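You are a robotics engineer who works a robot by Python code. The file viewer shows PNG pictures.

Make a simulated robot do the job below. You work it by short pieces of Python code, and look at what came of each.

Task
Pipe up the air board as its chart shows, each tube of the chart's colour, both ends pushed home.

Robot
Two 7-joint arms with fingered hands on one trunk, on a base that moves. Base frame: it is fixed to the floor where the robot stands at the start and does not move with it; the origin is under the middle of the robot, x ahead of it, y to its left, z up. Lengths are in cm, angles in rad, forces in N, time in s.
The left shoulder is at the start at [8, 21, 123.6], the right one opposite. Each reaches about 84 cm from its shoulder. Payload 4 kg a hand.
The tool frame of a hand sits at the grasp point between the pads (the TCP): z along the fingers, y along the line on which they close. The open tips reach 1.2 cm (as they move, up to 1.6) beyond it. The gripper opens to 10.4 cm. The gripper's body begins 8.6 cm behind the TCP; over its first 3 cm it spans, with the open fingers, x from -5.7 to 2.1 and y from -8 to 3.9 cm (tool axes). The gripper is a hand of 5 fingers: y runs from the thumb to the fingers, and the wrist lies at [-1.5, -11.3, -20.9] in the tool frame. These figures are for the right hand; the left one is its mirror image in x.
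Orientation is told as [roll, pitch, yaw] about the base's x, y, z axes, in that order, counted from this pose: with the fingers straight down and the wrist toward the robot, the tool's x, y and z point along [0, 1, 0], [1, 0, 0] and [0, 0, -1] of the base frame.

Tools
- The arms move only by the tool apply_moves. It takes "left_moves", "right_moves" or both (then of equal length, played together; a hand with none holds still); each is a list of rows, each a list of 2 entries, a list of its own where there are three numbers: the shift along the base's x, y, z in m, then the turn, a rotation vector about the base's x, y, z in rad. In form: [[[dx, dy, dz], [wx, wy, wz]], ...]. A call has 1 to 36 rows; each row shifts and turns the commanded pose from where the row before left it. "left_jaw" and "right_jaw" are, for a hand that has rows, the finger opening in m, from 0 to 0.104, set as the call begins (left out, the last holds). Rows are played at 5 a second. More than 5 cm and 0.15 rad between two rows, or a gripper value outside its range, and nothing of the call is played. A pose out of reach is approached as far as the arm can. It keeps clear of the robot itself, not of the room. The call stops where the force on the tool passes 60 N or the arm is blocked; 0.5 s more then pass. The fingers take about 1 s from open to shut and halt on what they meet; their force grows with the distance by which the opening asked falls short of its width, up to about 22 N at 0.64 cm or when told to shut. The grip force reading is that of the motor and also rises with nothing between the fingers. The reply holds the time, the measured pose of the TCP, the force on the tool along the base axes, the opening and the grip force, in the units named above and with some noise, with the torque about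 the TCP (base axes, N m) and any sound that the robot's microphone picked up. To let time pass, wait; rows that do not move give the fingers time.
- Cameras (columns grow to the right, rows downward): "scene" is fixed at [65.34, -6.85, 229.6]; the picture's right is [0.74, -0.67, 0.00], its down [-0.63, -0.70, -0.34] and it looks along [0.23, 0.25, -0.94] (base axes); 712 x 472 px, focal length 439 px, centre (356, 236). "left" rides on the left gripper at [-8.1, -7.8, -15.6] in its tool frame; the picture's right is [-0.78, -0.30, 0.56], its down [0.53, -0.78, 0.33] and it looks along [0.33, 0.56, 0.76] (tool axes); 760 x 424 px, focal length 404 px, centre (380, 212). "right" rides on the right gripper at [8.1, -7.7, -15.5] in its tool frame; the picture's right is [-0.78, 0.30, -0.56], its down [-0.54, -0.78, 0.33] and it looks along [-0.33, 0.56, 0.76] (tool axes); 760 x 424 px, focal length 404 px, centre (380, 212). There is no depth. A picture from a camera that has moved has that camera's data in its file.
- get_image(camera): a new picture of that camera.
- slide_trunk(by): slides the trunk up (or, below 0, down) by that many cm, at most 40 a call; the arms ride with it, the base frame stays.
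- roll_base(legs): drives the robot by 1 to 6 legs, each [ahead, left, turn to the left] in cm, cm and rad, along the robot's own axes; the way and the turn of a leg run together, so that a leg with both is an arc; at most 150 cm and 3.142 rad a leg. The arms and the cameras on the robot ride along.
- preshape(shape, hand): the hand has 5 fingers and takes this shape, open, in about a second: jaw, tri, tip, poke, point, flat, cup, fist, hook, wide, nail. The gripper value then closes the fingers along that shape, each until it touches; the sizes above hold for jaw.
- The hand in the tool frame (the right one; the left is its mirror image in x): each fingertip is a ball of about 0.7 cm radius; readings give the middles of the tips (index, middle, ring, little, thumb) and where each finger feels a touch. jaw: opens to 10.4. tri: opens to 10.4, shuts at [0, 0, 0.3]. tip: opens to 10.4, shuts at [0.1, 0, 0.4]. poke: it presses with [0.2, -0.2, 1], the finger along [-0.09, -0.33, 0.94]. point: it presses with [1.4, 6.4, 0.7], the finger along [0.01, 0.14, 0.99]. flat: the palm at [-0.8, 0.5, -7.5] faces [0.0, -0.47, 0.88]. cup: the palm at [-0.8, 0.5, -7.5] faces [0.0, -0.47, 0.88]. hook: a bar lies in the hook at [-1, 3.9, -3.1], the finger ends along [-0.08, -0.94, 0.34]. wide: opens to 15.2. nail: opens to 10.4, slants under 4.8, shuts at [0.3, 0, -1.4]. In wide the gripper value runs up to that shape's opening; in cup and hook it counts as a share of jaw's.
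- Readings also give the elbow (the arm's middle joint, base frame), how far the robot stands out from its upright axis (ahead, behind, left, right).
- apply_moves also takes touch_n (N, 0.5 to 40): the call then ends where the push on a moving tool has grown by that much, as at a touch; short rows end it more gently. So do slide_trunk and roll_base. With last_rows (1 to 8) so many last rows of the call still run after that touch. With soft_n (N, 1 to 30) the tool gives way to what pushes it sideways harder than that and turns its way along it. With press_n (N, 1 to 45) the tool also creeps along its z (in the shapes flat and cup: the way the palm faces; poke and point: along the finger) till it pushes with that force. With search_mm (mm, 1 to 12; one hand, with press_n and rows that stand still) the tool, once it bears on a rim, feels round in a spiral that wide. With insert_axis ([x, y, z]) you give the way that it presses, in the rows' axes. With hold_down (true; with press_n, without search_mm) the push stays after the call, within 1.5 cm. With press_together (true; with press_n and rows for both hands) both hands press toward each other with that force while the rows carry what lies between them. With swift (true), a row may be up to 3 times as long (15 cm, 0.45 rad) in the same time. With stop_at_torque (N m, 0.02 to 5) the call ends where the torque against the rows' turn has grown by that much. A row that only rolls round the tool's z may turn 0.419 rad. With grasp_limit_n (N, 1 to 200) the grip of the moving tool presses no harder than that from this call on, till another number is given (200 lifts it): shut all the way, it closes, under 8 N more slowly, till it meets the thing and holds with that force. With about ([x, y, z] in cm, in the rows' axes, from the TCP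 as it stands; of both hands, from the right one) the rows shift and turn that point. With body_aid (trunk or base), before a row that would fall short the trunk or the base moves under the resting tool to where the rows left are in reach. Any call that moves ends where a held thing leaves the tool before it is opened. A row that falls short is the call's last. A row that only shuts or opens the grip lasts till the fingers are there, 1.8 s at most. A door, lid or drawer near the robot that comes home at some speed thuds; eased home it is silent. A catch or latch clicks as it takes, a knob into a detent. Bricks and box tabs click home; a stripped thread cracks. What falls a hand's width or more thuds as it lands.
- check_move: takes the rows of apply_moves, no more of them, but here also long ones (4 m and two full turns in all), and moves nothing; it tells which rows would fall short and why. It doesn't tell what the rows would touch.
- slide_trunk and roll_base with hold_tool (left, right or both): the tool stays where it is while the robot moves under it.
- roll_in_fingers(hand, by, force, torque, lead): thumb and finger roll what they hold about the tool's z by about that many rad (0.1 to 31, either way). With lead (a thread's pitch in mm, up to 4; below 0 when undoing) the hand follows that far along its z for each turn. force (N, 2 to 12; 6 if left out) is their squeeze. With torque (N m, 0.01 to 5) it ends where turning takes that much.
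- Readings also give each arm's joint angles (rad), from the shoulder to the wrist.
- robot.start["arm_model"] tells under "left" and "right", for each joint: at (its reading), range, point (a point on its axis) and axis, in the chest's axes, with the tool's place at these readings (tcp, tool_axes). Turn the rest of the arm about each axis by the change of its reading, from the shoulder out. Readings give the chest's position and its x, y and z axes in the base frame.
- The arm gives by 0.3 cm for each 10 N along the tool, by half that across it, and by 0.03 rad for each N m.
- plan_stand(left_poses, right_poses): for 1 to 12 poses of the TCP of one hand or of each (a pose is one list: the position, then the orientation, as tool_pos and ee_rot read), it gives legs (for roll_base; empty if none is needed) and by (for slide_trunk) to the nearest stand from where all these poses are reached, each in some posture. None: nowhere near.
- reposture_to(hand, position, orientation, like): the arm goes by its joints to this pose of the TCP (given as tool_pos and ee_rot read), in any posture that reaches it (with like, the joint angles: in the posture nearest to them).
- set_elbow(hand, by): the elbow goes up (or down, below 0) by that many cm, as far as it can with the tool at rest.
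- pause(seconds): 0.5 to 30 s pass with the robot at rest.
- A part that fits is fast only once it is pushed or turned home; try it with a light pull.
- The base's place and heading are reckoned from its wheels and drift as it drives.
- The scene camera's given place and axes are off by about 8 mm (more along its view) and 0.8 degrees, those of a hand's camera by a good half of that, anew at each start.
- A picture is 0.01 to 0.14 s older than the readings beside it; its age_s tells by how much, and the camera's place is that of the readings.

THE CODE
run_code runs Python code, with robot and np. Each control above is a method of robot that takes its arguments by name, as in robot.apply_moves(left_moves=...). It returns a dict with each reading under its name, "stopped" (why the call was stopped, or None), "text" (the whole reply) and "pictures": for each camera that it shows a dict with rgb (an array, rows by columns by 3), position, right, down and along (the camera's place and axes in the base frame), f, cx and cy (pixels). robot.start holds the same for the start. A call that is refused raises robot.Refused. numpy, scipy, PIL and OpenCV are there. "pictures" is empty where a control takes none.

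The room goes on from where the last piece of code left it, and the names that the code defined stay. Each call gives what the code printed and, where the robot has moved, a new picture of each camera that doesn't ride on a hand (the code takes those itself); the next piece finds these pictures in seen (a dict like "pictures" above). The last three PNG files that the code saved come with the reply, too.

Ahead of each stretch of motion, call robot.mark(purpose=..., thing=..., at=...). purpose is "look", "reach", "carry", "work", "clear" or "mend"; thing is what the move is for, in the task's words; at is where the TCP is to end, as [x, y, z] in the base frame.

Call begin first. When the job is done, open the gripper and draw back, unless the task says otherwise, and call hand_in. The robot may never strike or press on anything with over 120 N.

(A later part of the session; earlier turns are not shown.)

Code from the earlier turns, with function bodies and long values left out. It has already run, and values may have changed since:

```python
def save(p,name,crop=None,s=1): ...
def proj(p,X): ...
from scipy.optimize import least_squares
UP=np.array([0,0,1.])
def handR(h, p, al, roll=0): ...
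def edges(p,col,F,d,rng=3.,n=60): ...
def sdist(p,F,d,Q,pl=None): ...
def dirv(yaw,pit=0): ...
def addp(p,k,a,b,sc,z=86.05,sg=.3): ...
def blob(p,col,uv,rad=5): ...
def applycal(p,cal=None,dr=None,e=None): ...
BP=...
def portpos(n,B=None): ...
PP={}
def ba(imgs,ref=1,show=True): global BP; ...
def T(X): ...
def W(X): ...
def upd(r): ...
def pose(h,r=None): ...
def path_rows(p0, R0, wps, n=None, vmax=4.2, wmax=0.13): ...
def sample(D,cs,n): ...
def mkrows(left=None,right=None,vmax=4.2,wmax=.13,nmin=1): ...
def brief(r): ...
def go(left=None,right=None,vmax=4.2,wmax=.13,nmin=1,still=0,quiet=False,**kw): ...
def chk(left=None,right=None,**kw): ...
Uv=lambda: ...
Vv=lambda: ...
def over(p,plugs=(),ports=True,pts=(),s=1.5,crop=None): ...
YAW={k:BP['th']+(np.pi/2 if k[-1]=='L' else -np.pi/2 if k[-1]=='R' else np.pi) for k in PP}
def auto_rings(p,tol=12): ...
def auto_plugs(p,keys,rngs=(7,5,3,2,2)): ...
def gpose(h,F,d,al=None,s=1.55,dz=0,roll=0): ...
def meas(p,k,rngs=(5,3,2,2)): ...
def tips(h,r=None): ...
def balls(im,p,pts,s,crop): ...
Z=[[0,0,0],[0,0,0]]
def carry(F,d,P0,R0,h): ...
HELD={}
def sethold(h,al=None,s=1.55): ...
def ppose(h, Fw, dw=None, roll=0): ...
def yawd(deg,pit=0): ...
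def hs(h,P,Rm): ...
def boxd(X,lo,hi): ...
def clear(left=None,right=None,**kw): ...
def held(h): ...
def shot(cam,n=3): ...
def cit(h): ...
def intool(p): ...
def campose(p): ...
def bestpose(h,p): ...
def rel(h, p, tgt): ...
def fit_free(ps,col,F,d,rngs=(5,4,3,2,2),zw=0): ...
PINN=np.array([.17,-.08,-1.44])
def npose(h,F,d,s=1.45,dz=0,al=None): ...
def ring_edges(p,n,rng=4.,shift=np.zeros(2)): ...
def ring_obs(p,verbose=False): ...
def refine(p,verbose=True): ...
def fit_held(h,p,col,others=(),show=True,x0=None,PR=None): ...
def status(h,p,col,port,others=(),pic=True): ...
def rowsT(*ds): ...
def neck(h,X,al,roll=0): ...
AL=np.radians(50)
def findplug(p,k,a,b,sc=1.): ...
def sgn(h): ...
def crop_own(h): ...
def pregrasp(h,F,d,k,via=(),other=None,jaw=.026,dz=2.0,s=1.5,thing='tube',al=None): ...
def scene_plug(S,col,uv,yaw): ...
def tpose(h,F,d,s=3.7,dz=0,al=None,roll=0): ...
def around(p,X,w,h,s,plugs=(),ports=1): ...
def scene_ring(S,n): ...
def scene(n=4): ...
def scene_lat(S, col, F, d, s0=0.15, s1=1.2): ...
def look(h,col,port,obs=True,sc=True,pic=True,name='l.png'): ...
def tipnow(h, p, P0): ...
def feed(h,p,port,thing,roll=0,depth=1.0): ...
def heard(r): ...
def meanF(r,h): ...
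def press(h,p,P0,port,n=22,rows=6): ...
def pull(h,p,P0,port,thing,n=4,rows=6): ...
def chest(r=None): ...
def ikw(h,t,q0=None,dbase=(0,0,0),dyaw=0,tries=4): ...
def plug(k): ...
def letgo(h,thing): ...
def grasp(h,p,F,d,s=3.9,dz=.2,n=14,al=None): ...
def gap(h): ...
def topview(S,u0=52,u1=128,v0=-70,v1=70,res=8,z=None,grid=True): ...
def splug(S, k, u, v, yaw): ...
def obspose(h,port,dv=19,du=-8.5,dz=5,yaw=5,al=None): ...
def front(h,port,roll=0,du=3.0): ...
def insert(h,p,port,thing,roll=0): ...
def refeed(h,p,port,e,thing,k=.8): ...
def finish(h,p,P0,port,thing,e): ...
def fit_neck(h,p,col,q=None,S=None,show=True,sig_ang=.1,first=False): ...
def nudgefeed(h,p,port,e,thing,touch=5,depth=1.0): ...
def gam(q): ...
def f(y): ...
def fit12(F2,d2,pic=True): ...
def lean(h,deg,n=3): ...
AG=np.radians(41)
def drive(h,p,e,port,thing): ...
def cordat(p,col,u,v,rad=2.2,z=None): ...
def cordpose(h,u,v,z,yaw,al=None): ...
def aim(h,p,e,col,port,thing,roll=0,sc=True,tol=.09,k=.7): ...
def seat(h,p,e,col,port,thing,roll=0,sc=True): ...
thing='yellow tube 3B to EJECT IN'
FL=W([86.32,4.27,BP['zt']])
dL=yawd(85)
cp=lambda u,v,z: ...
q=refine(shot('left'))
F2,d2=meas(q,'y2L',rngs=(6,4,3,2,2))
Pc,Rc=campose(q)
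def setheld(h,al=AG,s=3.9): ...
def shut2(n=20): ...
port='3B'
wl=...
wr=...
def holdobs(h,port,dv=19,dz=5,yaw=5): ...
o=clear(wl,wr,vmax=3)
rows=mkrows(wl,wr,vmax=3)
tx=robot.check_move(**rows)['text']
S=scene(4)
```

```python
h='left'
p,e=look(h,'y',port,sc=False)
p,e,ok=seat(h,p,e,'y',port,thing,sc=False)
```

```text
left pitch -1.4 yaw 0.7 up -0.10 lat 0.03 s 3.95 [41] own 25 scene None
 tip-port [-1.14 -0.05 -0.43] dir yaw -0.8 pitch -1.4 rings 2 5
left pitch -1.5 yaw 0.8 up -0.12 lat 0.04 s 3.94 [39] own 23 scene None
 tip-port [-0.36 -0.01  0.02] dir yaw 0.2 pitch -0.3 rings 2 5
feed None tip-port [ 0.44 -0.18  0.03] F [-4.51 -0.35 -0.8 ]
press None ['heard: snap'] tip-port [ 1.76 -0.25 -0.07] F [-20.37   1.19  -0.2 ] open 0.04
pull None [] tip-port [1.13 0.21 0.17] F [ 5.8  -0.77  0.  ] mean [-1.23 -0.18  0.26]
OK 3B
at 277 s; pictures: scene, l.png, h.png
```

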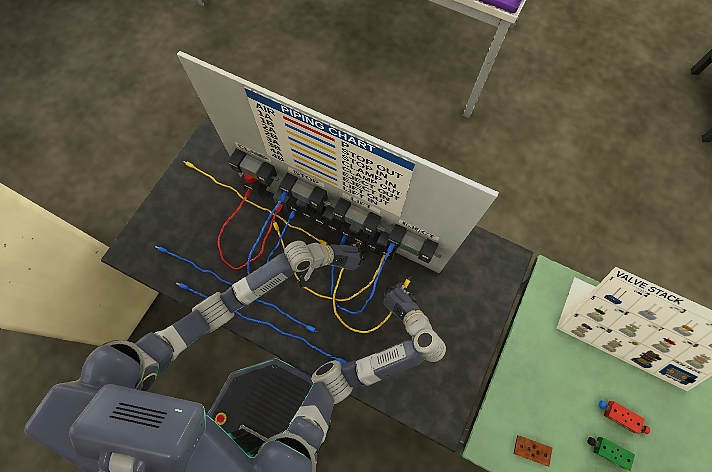

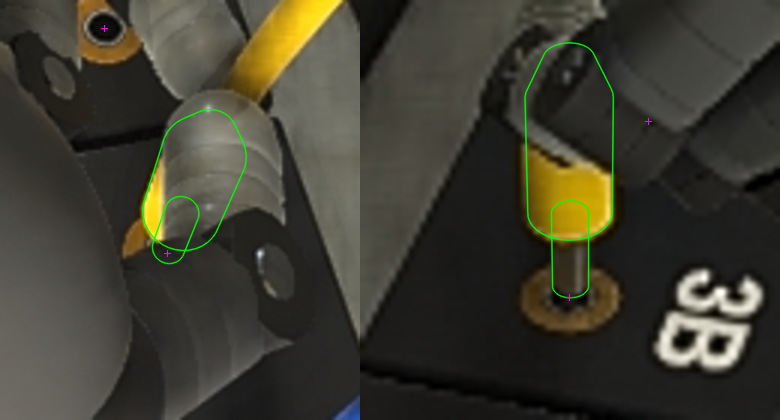

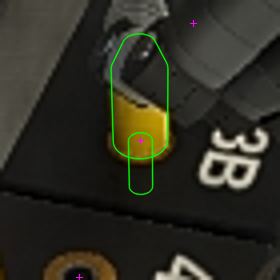

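```python
up=letgo('left',thing);h='right';port='EJECT_IN'
ob=obspose('left',port);wl=[up,(ob[0]-Uv()*1.5-UP*5,ob[1]),ob]
wr=[ppose(h,W([94.5,-31,105]),yawd(2,8)),front(h,port,0,2.7)]
o=clear(wl,wr);rows=mkrows(wl,wr,vmax=3);tx=robot.check_move(**rows)['text'];print(tx[:100])
assert 'every row' in tx and o[:,1].min()>0
robot.mark(purpose='carry',thing=thing,at=wr[-1][0].tolist())
r=go(wl,wr,vmax=3,wmax=.12);print(gap(h))
p,e=look(h,'y',port)
```

```text
7 rows; min hand-hand 7.6, board 2.8, table 9.1; max sep 19.9
every row is in reach
left fingertips at the last pose, as now bent (base frame): [[89.6, 17.9, 113.
t 281.1 stopped: None
  left [ 91.52 -12.82 112.34] F [-0.16 -1.01 -0.3 ] open 2.04 grip 0.0 elb [ 63.03  15.31 105.66] q [-0.15  0.99 -0.45  1.44  0.61 -1.27 -1.18]
  right [ 94.61 -31.54 106.58] F [-0.49 -0.46  0.  ] open 0.0 grip 9.2 elb [ 63.46 -26.21 106.71] q [ 0.13  1.02  0.53  1.23  0.47 -1.89 -2.08]
  > left joints allow a turn about the tool's z of: [2.443, -4.014]
  > right joints allow a turn about the tool's z of: [2.618, -1.92]
(1.62, -5.85)
right pitch 6.5 yaw -9.1 up 0.05 lat 0.05 s 4.12 [39] own 28 scene 0.46 (145)
 tip-port [-1.15 -0.85  0.45] dir yaw -8.8 pitch 6.3 rings 9 5
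at 281 s; pictures: scene, l.png
```

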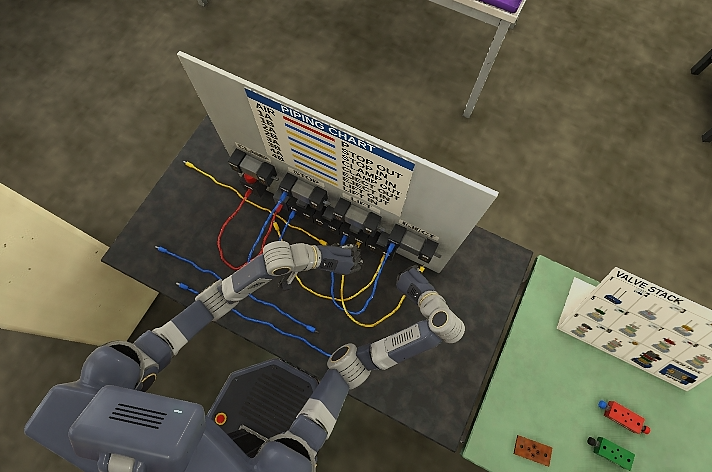

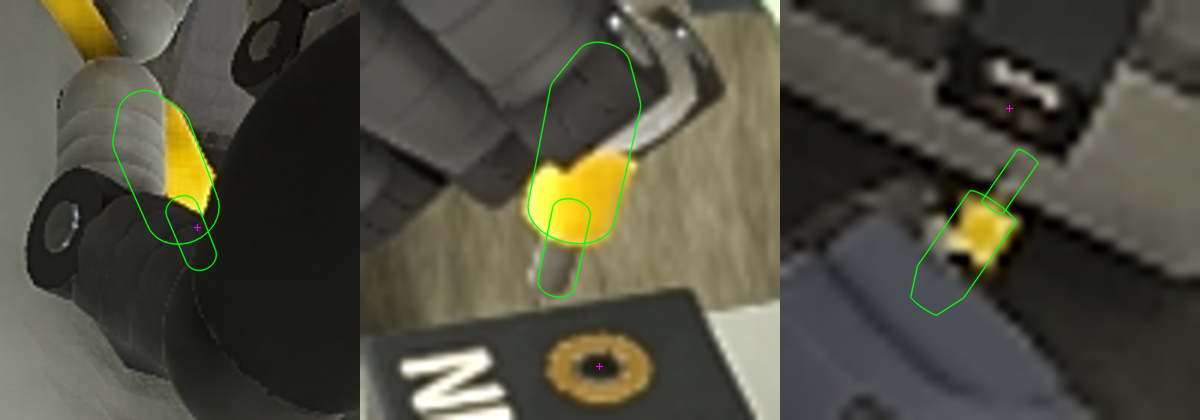

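```python
p=refine(shot('right',5),False);q=refine(shot('left',5),False);S=scene(6)
print(HELD[h]['x'])
HELD[h]['x']=np.array([np.radians(15),np.radians(-9),-.5,0.05,4.1])
save(np.hstack([around(gam(p),held(h)[0],120,140,4),around(gam(q),held(h)[0],70,70,8)]),'l.png')
```

```text
[ 0.11 -0.16  0.05  0.05  4.12]
at 281 s; pictures: l.png
```

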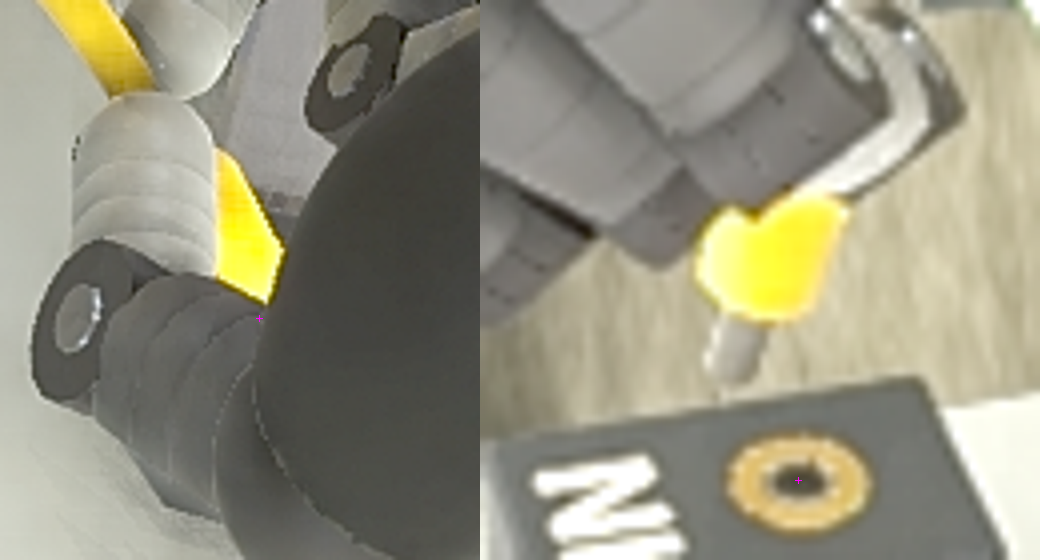

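```python
def crop0(p,X,w,h):
    c=proj(p,X).astype(int);H_,W_=p['rgb'].shape[:2];return np.array([int(np.clip(c[0]-w//2,0,W_-w)),int(np.clip(c[1]-h//2,0,H_-h))])
o0=crop0(q,held(h)[0],70,70);tip_px=o0+np.array([250,357])/8
def fit_gen(h,p,q,S,col,port,tip_px=None,sp=.3,x0=None,pic=True,name='l.png'):
    H=HELD[h];P,Rm=campose(p);c0w=P+Rm@H['c0'];Fw,dw=x0 or (P+Rm@H['F'],Rm@H['d']);n0=Rm@(handR(h,Uv(),H['al']).T@UP)
    for rng in (6,4,3,2,2,2):
        Qq=edges(q,col,Fw,dw,rng,n=120);a=proj(q,Fw-dw*1.6);ax=proj(q,Fw)-a;Qq=Qq[(Qq-a)@ax>0]
        Qo=edges(p,col,Fw,dw,max(rng,3),n=160);a=proj(p,Fw-dw*2.4);ax=proj(p,Fw)-a;upv=proj(p,Fw+n0)-proj(p,Fw);side=np.array([ax[1],-ax[0]]);side*=np.sign(side@upv)/np.linalg.norm(side)
        Qo=Qo[((Qo-a)@ax>0)&((Qo-a)@side>7)]
        so=scene_lat(S,col,Fw,dw,.1,.9) if S else None
        def f(y):
            d=dirv(y[3],y[4]);F=y[:3];o=[sdist(p,F,d,Qo)/.8,sdist(q,F,d,Qq)/.7]
            if so is not None: o.append([((proj(S,F-so[2]*d)-so[0])@so[1])/.4])
            if tip_px is not None: o.append(np.repeat((proj(q,F+d*1.45)-tip_px)/.7,3))
            return np.r_[np.concatenate(o),np.cross(c0w-F,d)/sp]
        r=least_squares(f,np.r_[Fw,np.arctan2(dw[1],dw[0]),np.arcsin(dw[2])],loss='cauchy',f_scale=2 if rng>2 else 1.2,x_scale=[1,1,1,.3,.3]);Fw,dw=r.x[:3],dirv(*r.x[3:])
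    e=T(Fw+1.4*dw)-T(portpos(port));print('tip',e,'yaw,pitch',np.degrees(T(dw))[1:],'s %.2f'%((Fw-c0w)@dw),'miss',T(c0w-(Fw-dw*((Fw-c0w)@dw))),len(Qo),len(Qq),None if so is None else round(float((proj(S,Fw-so[2]*dw)-so[0])@so[1]),2))
    H.update(F=Rm.T@(Fw-P),d=Rm.T@dw);pw=(Fw,dw)
    if pic: save(np.hstack([around(gam(p),Fw-dw,105,105,4,[pw]),around(q,Fw,60,60,7,[pw])]+([around(S,Fw,35,35,12,[pw])] if S else [])),name)
    return e
d0=yawd(-8,15);F0=held(h)[0]+UP*.05
e=fit_gen(h,p,q,S,'y',port,tip_px,x0=(F0,d0))
```

```text
tip [-1.19 -0.92  0.6 ] yaw,pitch [-11.63  10.51] s 4.10 miss [-0.09 -0.24  0.21] 46 54 0.54
at 281 s; pictures: l.png
```

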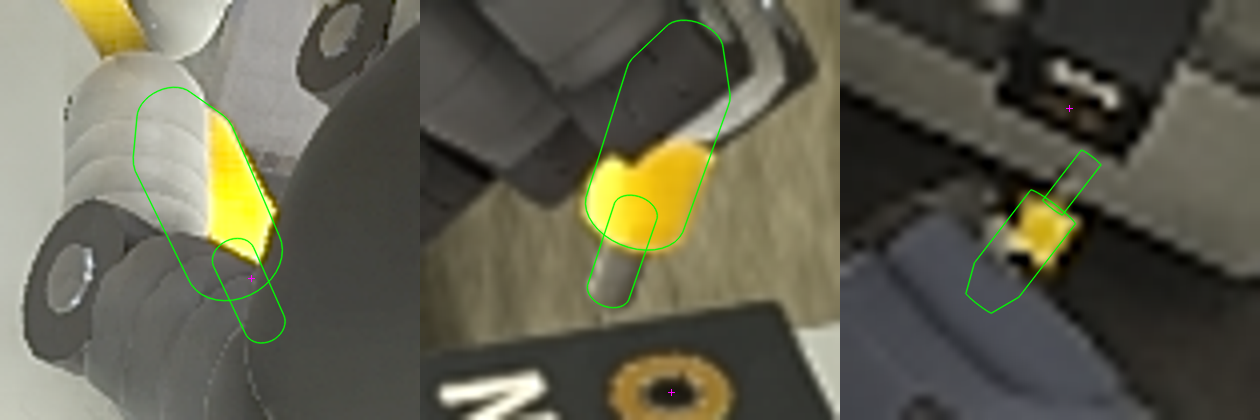

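```python
P,Rm=campose(p);HELD[h]['d']=Rm.T@yawd(-9.5,11)
robot.mark(purpose='work',thing=thing,at=ppose(h,portpos(port))[0].tolist())
t=rel(h,p,ppose(h,portpos(port)-Uv()*1.9));o=clear(None,[t],vmax=.8,wmax=.07,nmin=2)
go(None,[t],vmax=.8,wmax=.07,nmin=2)
def look2(h,col,port,sc=True,tip=None,sp=.3):
    p=refine(shot(h,4),False);q=refine(shot('left' if h=='right' else 'right',4),False);S=scene(5) if sc else None
    return p,q,S,fit_gen(h,p,q,S,col,port,tip,sp=sp)
p,q,S,e=look2(h,'y',port)
```

```text
6 rows; min hand-hand 9.3, board 3.2, table 20.7; max sep 19.8
t 282.8 stopped: None
  left [ 91.52 -12.83 112.33] F [0.4  0.49 0.6 ] open 2.04 grip 0.1 elb [ 63.03  15.31 105.66] q [-0.15  0.99 -0.45  1.44  0.61 -1.27 -1.18]
  right [ 94.89 -31.56 106.8 ] F [-0.56 -0.64 -0.7 ] open 0.0 grip 8.9 elb [ 65.79 -28.88 110.93] q [ 0.22  1.21  0.45  0.88  0.44 -1.99 -2.1 ]
  > right joints allow a turn about the tool's z of: [5.236, -1.222]
tip [-0.57 -0.06  0.02] yaw,pitch [-0.55  0.4 ] s 4.12 miss [-0.   -0.13  0.23] 39 67 0.05
at 283 s; pictures: scene, l.png
```

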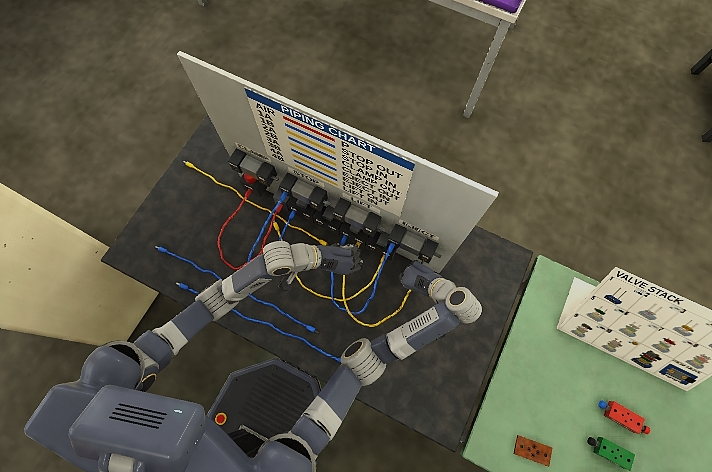

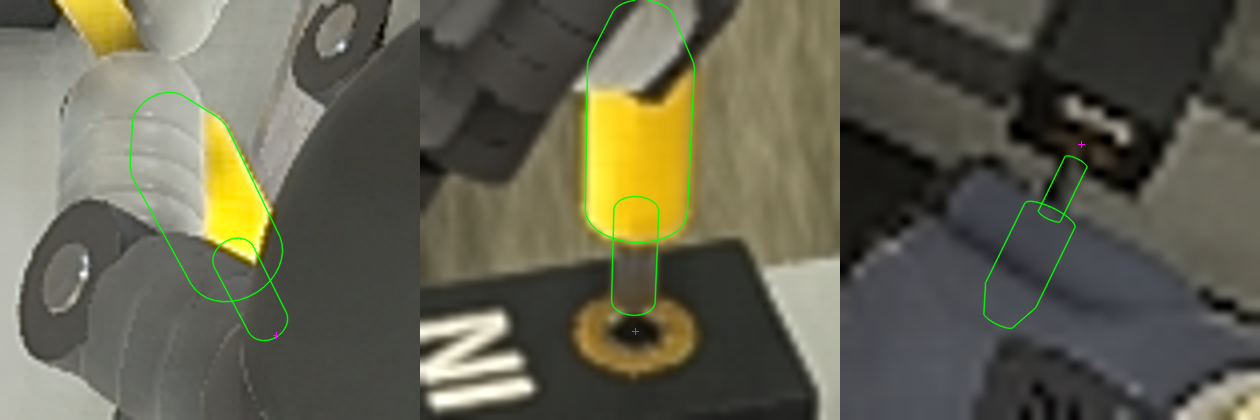

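```python
e=fit_gen(h,p,q,None,'y',port)
if np.hypot(e[1],e[2])<.12:
    e2=e.copy();e2[1:]*=.7;ok=drive(h,p,e2,port,thing)
```

```text
tip [-0.57 -0.06  0.02] yaw,pitch [-0.58  0.54] s 4.12 miss [-0.   -0.14  0.23] 39 67 None
feed stopped in row 6 ( tip-port [0.68 0.08 0.01] F [-0.2 -1.1 -0.6]
press None ['heard: snap'] tip-port [ 2.04  0.   -0.06] F [-16.02  -0.33  -1.5 ] open 0.01
pull None [] tip-port [ 1.25 -0.03 -0.16] F [ 6.61 -0.01  0.5 ] mean [-0.37 -0.45 -0.35]
OK EJECT_IN
at 288 s; pictures: scene, l.png, h.png
```

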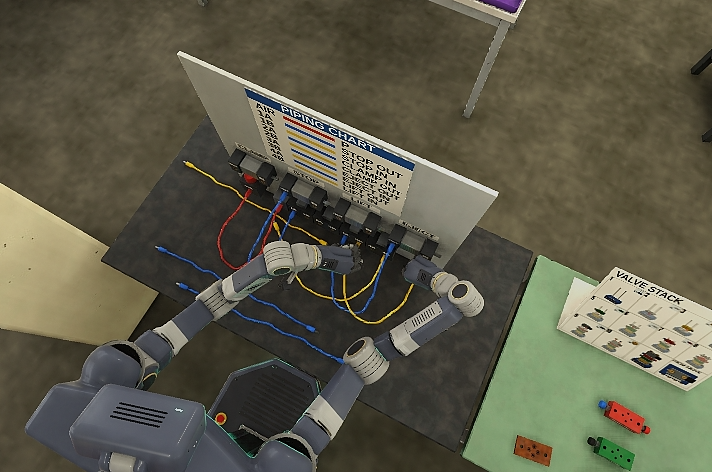

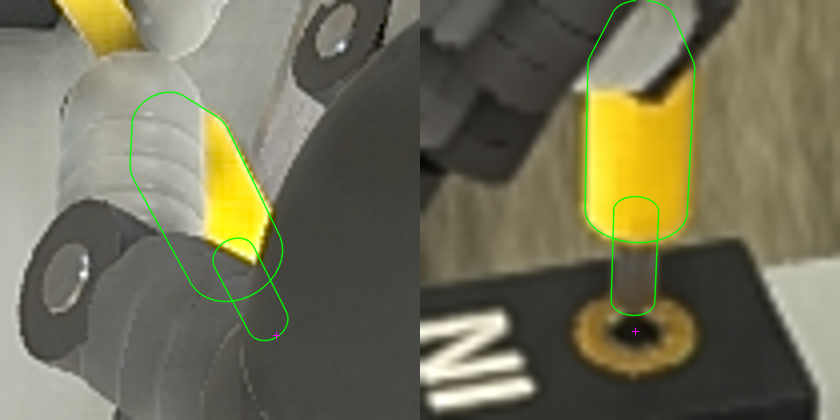

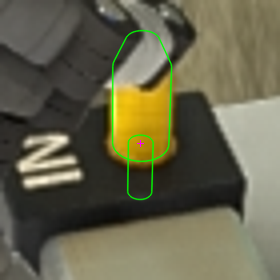

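```python
S=scene(6);save(topview(S,52,112,-62,62,9),'top.png')
for k,u,v,yw in (('b0R',65.3,-23,-90),('b1R',69.6,-9.5,-90)):
    F,d=splug(S,k,u,v,yw);t=npose('right',F,d,s=3.9,dz=2.2,al=AG)
    P0,R0_=pose('right');up=(P0+UP*3.5-Uv()*2,R0_)
    wr=[up,(W([78,-30,110]),handR('right',yawd(-30),AG)),(t[0]+UP*9,handR('right',yawd(-75),AG)),t]
    ob=obspose('left','4A');wl=[(W([88,0,110]),ob[1]),ob]
    o=clear(wl,wr);chk(wl,wr);print(ikw('right',t))
for rl in (0,-10,-20,-25): print(rl,ikw('right',front('right','4A',rl,2.7)))
```

```text
b0R [ 65.04 -22.58  86.81]
17 rows; min hand-hand 10.3, board 2.8, table 2.1; max sep 37.5
17 rows: every row is in reach
left fingertips at the last pose, as now bent (base frame): [[83.9, 32.8, 99.6], [81.5, 34.4, 102.8], [81.8, 34.8, 104.6], [82.0, 35.0, 105.8], [82.8, 36.2, 99.9]]
right fingertips at the last pose, as now bent (base frame): [[68.2, 4.3, 89.0], [66.8, 6.0, 93.3], [66.9, 5.1, 94.9], [67.0, 4.6, 96.0], [66.8, 3.8, 89.1]]
(array([-0.55, -0.16, -0.24,  2.02, -0.97, -1.69,  0.32]), np.float64(0.0001829781180991813), array([ 33.73, -28.07,  94.12]))
b1R [69.44 -9.67 86.81]
17 rows; min hand-hand 9.9, board 2.8, table 2.1; max sep 28.8
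17 rows: every row is in reach
left fingertips at the last pose, as now bent (base frame): [[83.9, 32.8, 99.6], [81.5, 34.4, 102.8], [81.8, 34.8, 104.6], [82.0, 35.0, 105.8], [82.8, 36.2, 99.9]]
right fingertips at the last pose, as now bent (base frame): [[67.7, 17.9, 89.0], [66.4, 19.6, 93.3], [66.5, 18.7, 94.9], [66.6, 18.2, 96.0], [66.3, 17.4, 89.1]]
(array([-1.34,  0.3 ,  0.45,  1.59, -1.09, -1.76,  0.38]), np.float64(0.00042901934468173893), array([ 39.95, -16.91,  94.25]))
0 (array([-0.13,  0.84,  0.44,  1.07,  0.47, -1.67, -2.02]), np.float64(2.471478397909986e-05), array([ 60.15, -20.5 , 102.11]))
-10 (array([-0.15,  0.85,  0.33,  1.1 ,  0.36, -1.66, -1.97]), np.float64(2.5096585427897692e-05), array([ 60.16, -20.25, 102.16]))
-20 (array([-0.16,  0.86,  0.22,  1.11,  0.24, -1.65, -1.92]), np.float64(0.00018021254823800883), array([ 60.28, -20.08, 102.32]))
-25 (array([-0.17,  0.87,  0.17,  1.11,  0.18, -1.66, -1.89]), np.float64(0.0003560490000203805), array([ 60.38, -19.95, 102.45]))
at 288 s; pictures: scene, top.png
```

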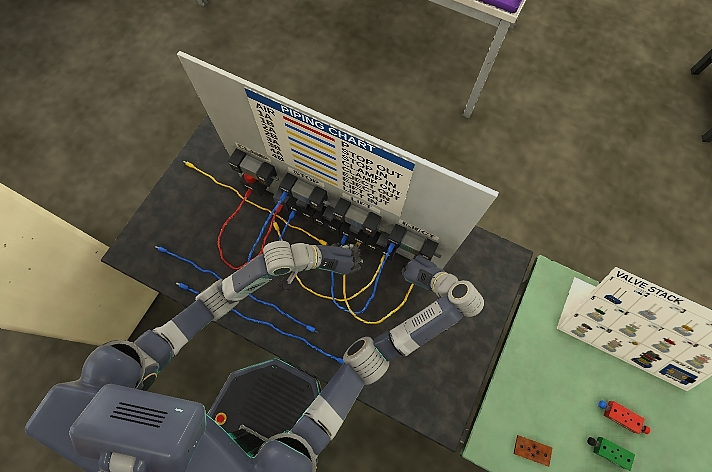

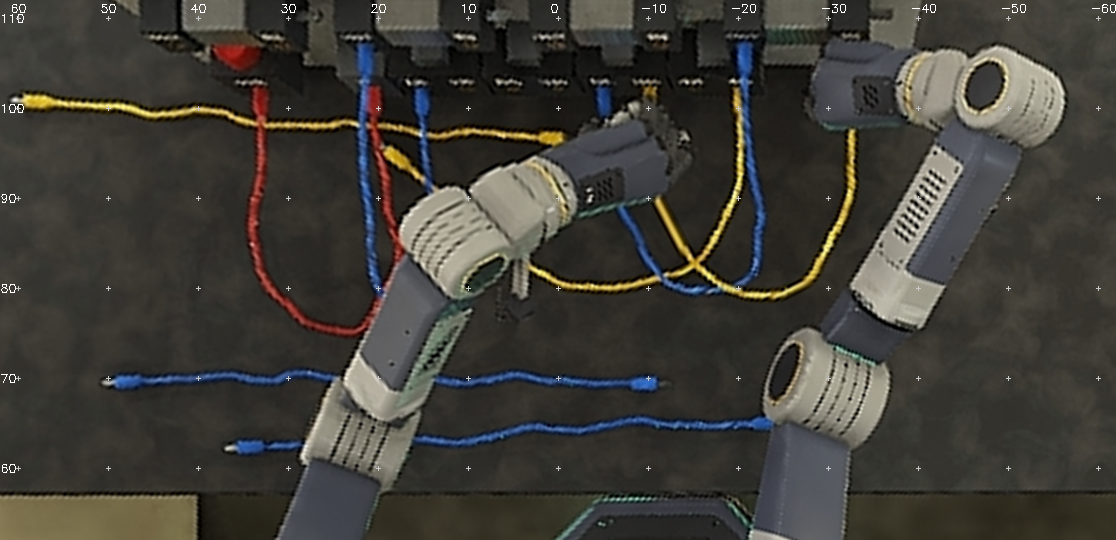

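```python
up=letgo('right',thing);h='right';port='4A';thing='blue tube 4A to LIFT OUT'
F,d=plug('b0R');t=npose('right',F,d,s=3.9,dz=2.2,al=AG)
ob=obspose('left','4A',dv=21);wl=[(W([88,1,110]),ob[1]),ob]
p,F,d=pregrasp(h,F,d,'b0R',via=[up,(W([78,-30,110]),handR('right',yawd(-30),AG)),(t[0]+UP*9,handR('right',yawd(-75),AG))],other=wl,jaw=.02,dz=2.2,s=3.9,thing=thing,al=AG)
save(over(gam(p),[(F,d)],s=1.3),'r.png')
q=refine(shot('left'));save(over(gam(q),s=1.5),'l.png')
S=scene(6);save(topview(S,52,112,-62,62,9),'top.png')
```

```text
17 rows; min hand-hand 10.3, board 2.9, table 2.1; max sep 38.8
t 293.9 stopped: None
  left [91.79  5.32 99.  ] F [-0.13 -0.06  0.1 ] open 2.04 grip 0.1 elb [52.72 22.4  97.  ] q [ 0.25  0.57 -0.36  1.55  0.85 -1.25 -1.74]
  right [ 65.34 -20.99  88.03] F [ 0.21  0.56 -0.4 ] open 2.11 grip 0.1 elb [ 31.3  -25.32  94.76] q [ 0.01 -0.21 -0.71  2.02 -1.04 -1.59  0.26]
  > left joints allow a turn about the tool's z of: [3.665, -1.222]
  > right joints allow a turn about the tool's z of: [0.698, -1.222]
right no rings
b0R [ 64.99 -22.82  86.81] yaw -87.9 32 0.11
left ['1B', '2A', '2B', '3B', '4A', '4B', 'STOP_IN', 'EJECT_IN'] e [ 0.08 -0.    0.05] res 0.53
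at 294 s; pictures: scene, r.png, l.png, top.png
```

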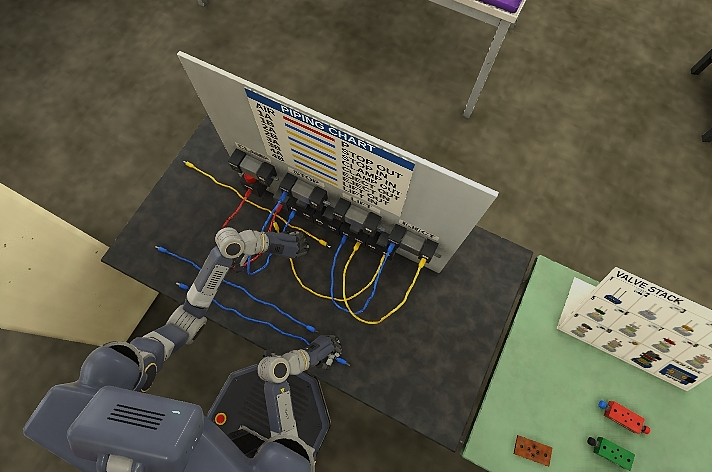

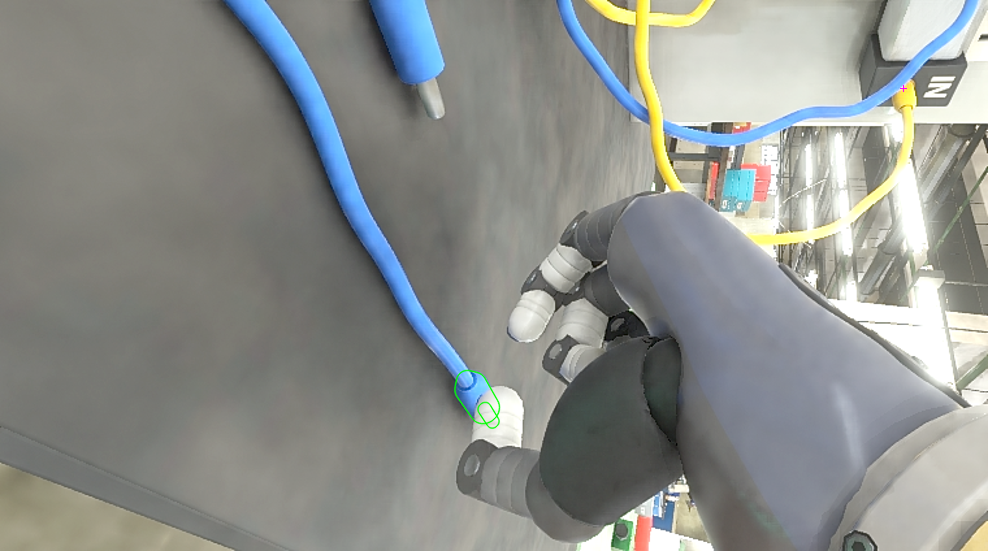

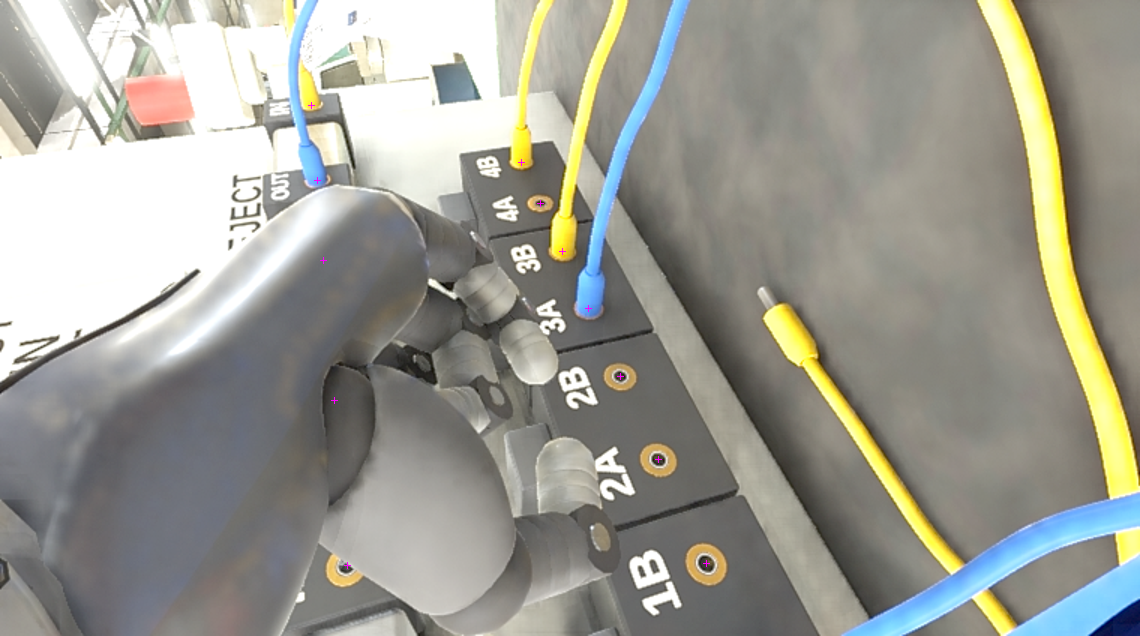

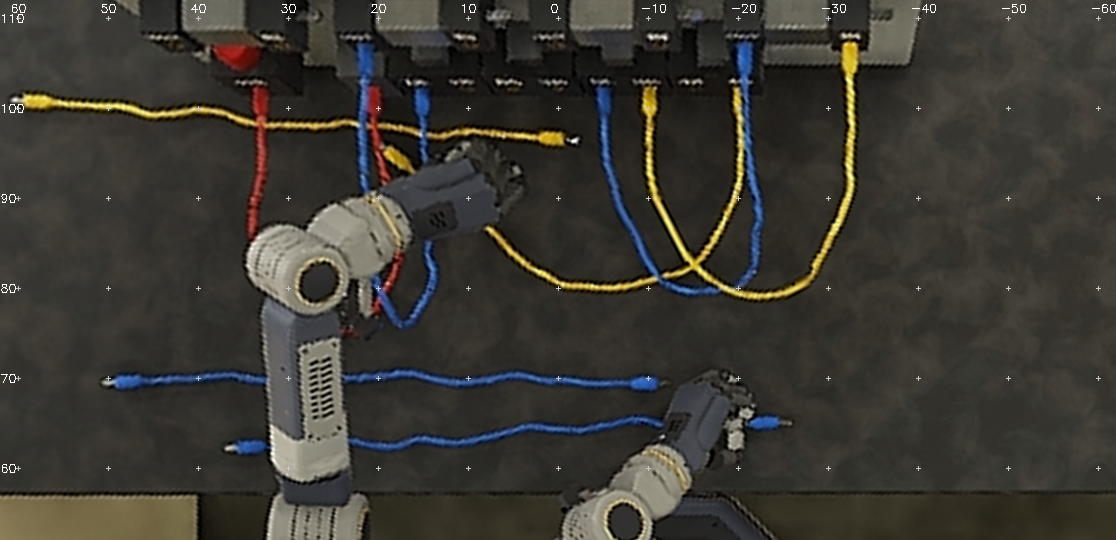

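```python
r=grasp(h,p,F,d,al=AG,n=20);print(gap(h))
assert 1.35<gap(h)[0]<1.9
P0,R0_=pose(h);rd=np.radians
wr=[(P0+UP*3,R0_),ppose(h,W([69,-22,96]),yawd(-72,8)),ppose(h,W([81,-15,101]),yawd(-38,6),rd(-8)),ppose(h,W([93,-13.5,99]),yawd(-8,0),rd(-18)),front(h,port,-18,2.7)]
o=clear(None,wr);rows=mkrows(None,wr,vmax=3.2,wmax=.12);tx=robot.check_move(**rows)['text'];print(tx[:100])
assert 'every row' in tx and o[:,:2].min()>0
robot.mark(purpose='carry',thing=thing,at=wr[-1][0].tolist())
r=go(None,wr,vmax=3.2,wmax=.12);print(gap(h))
p,e=look(h,'b',port)
S=scene(4);save(topview(S,52,112,-62,62,9),'top.png')
```

```text
grasp None gap 1.47 [ 0.41  0.49 -1.24] [ 0.26 -0.98 -1.46] grip 13.8 F [-0.07  0.08  0.78]
(1.47, -4.94)
16 rows; min hand-hand 7.1, board 4.2, table 1.7; max sep 39.5
every row is in reach
right fingertips at the last pose, as now bent (base frame): [[92.7, 18.5, 93.
t 301.4 stopped: None
  left [91.8   5.29 98.97] F [-0.13 -0.06 -0.8 ] open 2.04 grip 0.0 elb [52.72 22.4  97.  ] q [ 0.25  0.57 -0.37  1.56  0.85 -1.25 -1.74]
  right [ 94.48 -15.58  93.41] F [-0.28  0.1   0.1 ] open 0.0 grip 8.5 elb [ 55.97 -29.28  99.15] q [ 0.26  0.69 -0.49  1.37  0.57 -1.3  -1.62]
  > right joints allow a turn about the tool's z of: [1.396, -2.269]
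(1.47, -5.94)
right pitch 2.4 yaw -5.6 up -0.04 lat -0.02 s 4.25 [37] own 28 scene 0.27 (122)
 tip-port [-1.2  -0.37  0.49] dir yaw -4.8 pitch 4.0 rings 4 8
at 301 s; pictures: scene, l.png, top.png
```

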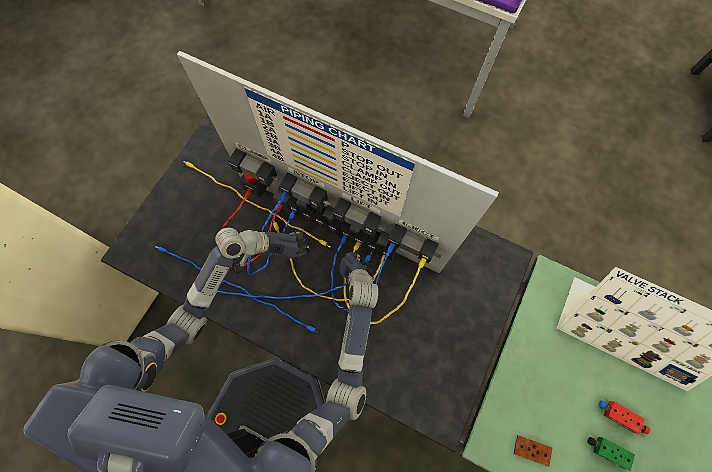

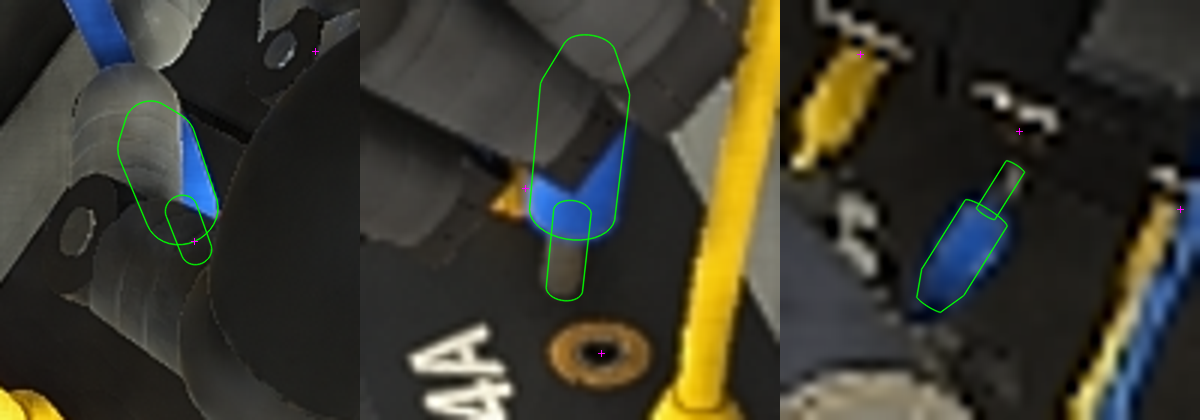

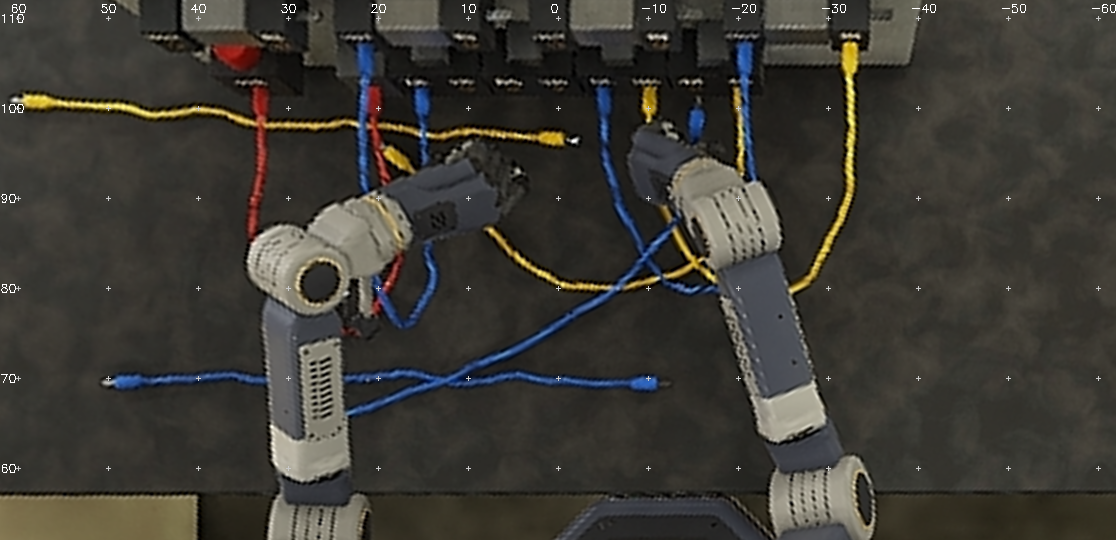

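```python
p,e,ok=seat(h,p,e,'b',port,thing,roll=-18)
```

```text
right pitch 2.8 yaw -6.1 up -0.04 lat -0.04 s 4.19 [40] own 28 scene 0.02 (109)
 tip-port [-0.39 -0.06  0.11] dir yaw -0.3 pitch 0.5 rings 4 7
right pitch 2.6 yaw -5.7 up -0.04 lat -0.05 s 4.17 [40] own 29 scene 0.12 (104)
 tip-port [-0.33 -0.01 -0.12] dir yaw 0.1 pitch 0.0 rings 4 7
right pitch 2.6 yaw -5.7 up -0.04 lat -0.05 s 4.17 [40] own 29 scene 0.03 (103)
 tip-port [-0.31 -0.03 -0.08] dir yaw 0.0 pitch 0.1 rings 4 7
feed stopped in row 6 ( tip-port [ 0.64 -0.02 -0.04] F [-0.09  0.03  0.8 ]
press None ['heard: snap'] tip-port [ 1.89  0.12 -0.14] F [-15.03  -2.83   0.6 ] open 0.01
pull None [] tip-port [ 1.26 -0.    0.02] F [5.34 0.57 0.2 ] mean [ 0.56 -0.37  0.64]
OK 4A
at 309 s; pictures: scene, l.png, h.png
```

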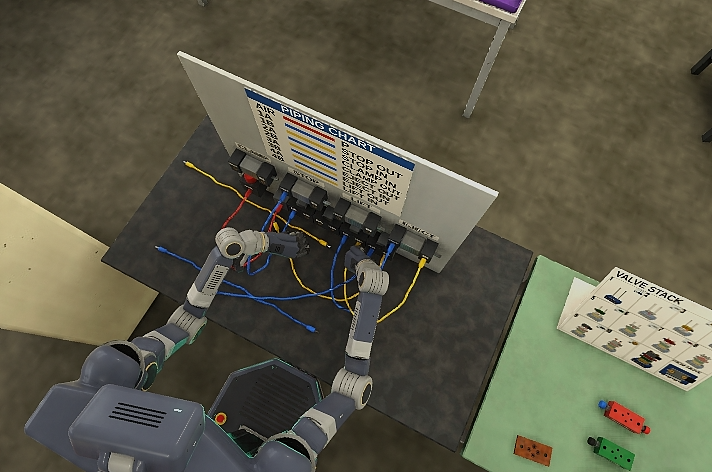

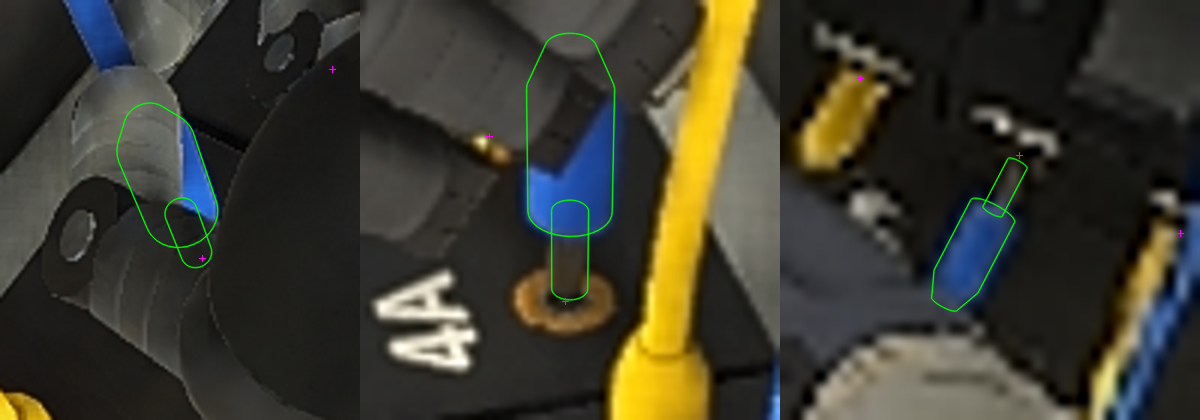

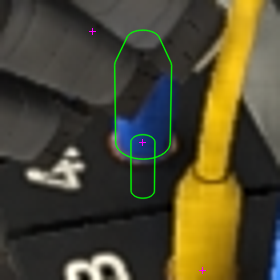

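```python
q=refine(shot('left'));S=scene(5)
c,yw=cordat(S,'y',85.3,6.5,rad=2);print(c,yw);c2,yw2=cordat(q,'y',86.2,7.5,rad=2);print(c2,yw2)
up=letgo('right',thing);thing='yellow tube 4B to LIFT IN';port='LIFT_IN'
ob=obspose('right',port);R1=handR('right',yawd(0),AG,rd(-12))
wr=[up,(W([87,-13.5,103]),R1),(W([85,-17,113]),handR('right',yawd(0),AL)),(W([88,-29,114]),ob[1]),ob]
yw2=yw2%180
wl=[(W([88,5.5,96]),handR('left',yawd(22),AG)),cordpose('left',c2[0],c2[1],BP['zt']+2.3,yw2)]
o=clear(wl,wr);rows=mkrows(wl,wr,vmax=3.5,wmax=.12);tx=robot.check_move(**rows)['text'];print(tx[:100])
assert 'every row' in tx and o[:,:2].min()>0
robot.mark(purpose='reach',thing=thing,at=cordpose('left',c2[0],c2[1],BP['zt'],yw2)[0].tolist())
r=go(wl,wr,vmax=3.5,wmax=.12)
q=refine(shot('left'));c2,yw2=cordat(q,'y',c2[0],c2[1],rad=1.8);print(c2,yw2)
save(over(gam(q),pts=[W([c2[0],c2[1],86.45])],s=1.5),'l.png')
S=scene(4);save(topview(S,52,112,-62,62,9),'top.png')
```

```text
left ['1B', '2A', '2B', '3B', 'STOP_IN'] e [-0.08  0.    0.  ] res 0.27
[85.34  6.46] -137.858771633251
[86.29  7.43] 48.893290590966124
12 rows; min hand-hand 8.0, board 2.9, table 2.3; max sep 48.0
every row is in reach
left fingertips at the last pose, as now bent (base frame): [[80.0, 36.5, 88.9
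t 314.0 stopped: None
  left [87.04  8.33 88.02] F [ 0.49  0.46 -0.5 ] open 2.04 grip 0.0 elb [44.68 18.84 94.17] q [-0.04  0.26 -0.4   1.63 -0.3  -1.04 -0.47]
  right [ 91.67 -32.93 112.58] F [-0.63 -0.83  0.1 ] open 2.0 grip 0.1 elb [ 58.6  -37.38 105.33] q [ 0.59  0.98 -0.12  1.36  1.13 -1.75 -1.9 ]
  > left joints allow a turn about the tool's z of: [3.142, -2.967]
  > right joints allow a turn about the tool's z of: [5.934, -2.094]
left ['2B'] e [ 0.    0.01 -0.05] res 0.03
[86.3   7.41] 49.16121469125272
at 314 s; pictures: scene, l.png, top.png
```

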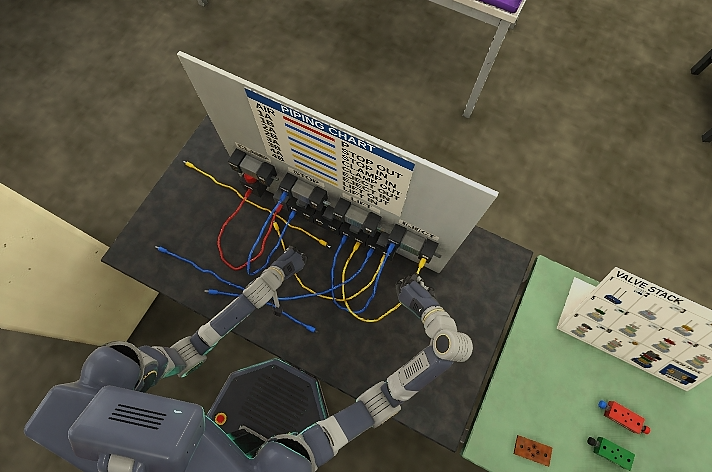

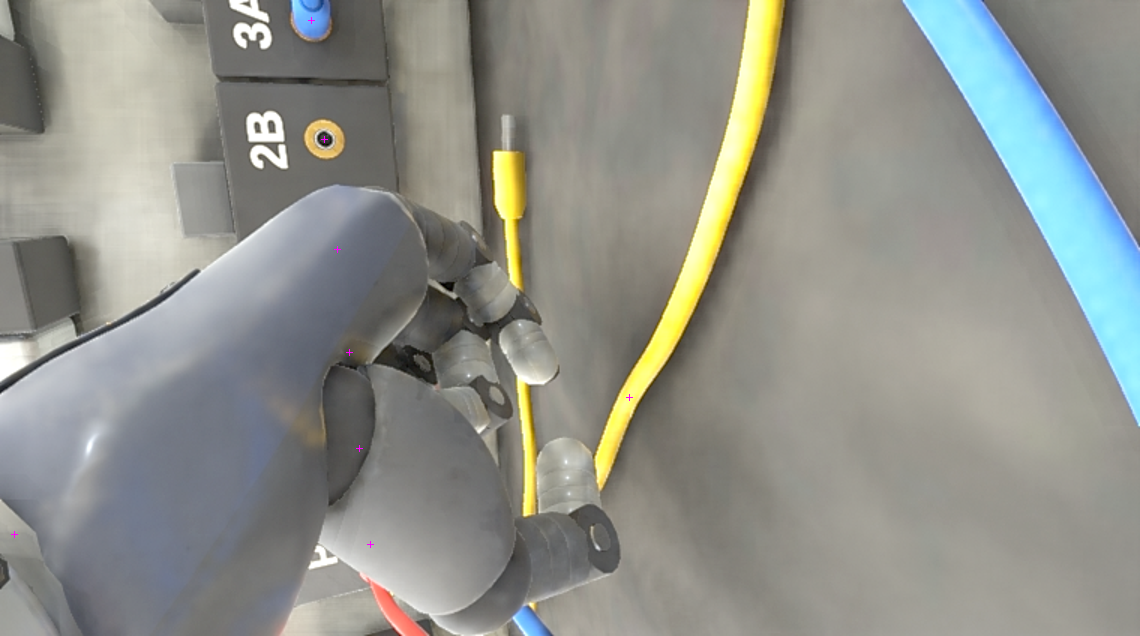

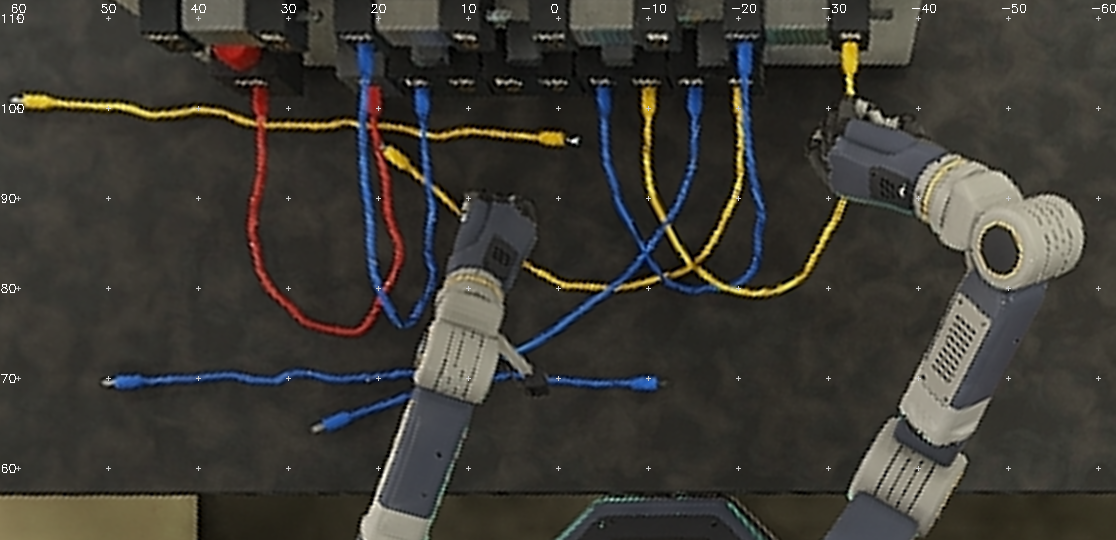

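```python
h='left';dC=yawd(49);FC=W([c2[0],c2[1],BP['zt']-.1])+3.9*dC
r=grasp(h,q,FC,dC,al=AG,n=12);print(gap(h))
wl=[cordpose(h,84.3,3.5,88,52),cordpose(h,82.3,-3.2,87.6,58)]
o=clear(wl,None)
robot.mark(purpose='carry',thing=thing+', draw its plug from under the arches',at=wl[-1][0].tolist())
r=go(wl,None,vmax=2.2,wmax=.12)
S=scene(5);save(topview(S,58,112,-40,40,12),'top.png')
```

```text
grasp None gap 1.50 [-0.39  0.46 -1.33] [-0.3  -1.04 -1.35] grip 12.3 F [ 0.15 -0.22  0.61]
(1.5, -4.89)
3 rows; min hand-hand 25.4, board 8.8, table 0.8; max sep 46.1
t 319.0 stopped: None
  left [82.91 -2.28 86.64] F [-0.37 -0.71 -0.8 ] open 0.0 grip 5.6 elb [47.64 15.4  94.8 ] q [-0.37  0.38 -0.5   1.46 -0.61 -1.29  0.09]
  right [ 91.67 -32.88 112.6 ] F [ 0.77  0.35 -0.3 ] open 2.0 grip 0.0 elb [ 58.6  -37.38 105.33] q [ 0.59  0.98 -0.12  1.36  1.13 -1.75 -1.9 ]
  > left joints allow a turn about the tool's z of: [2.269, -1.92]
at 319 s; pictures: scene, top.png
```

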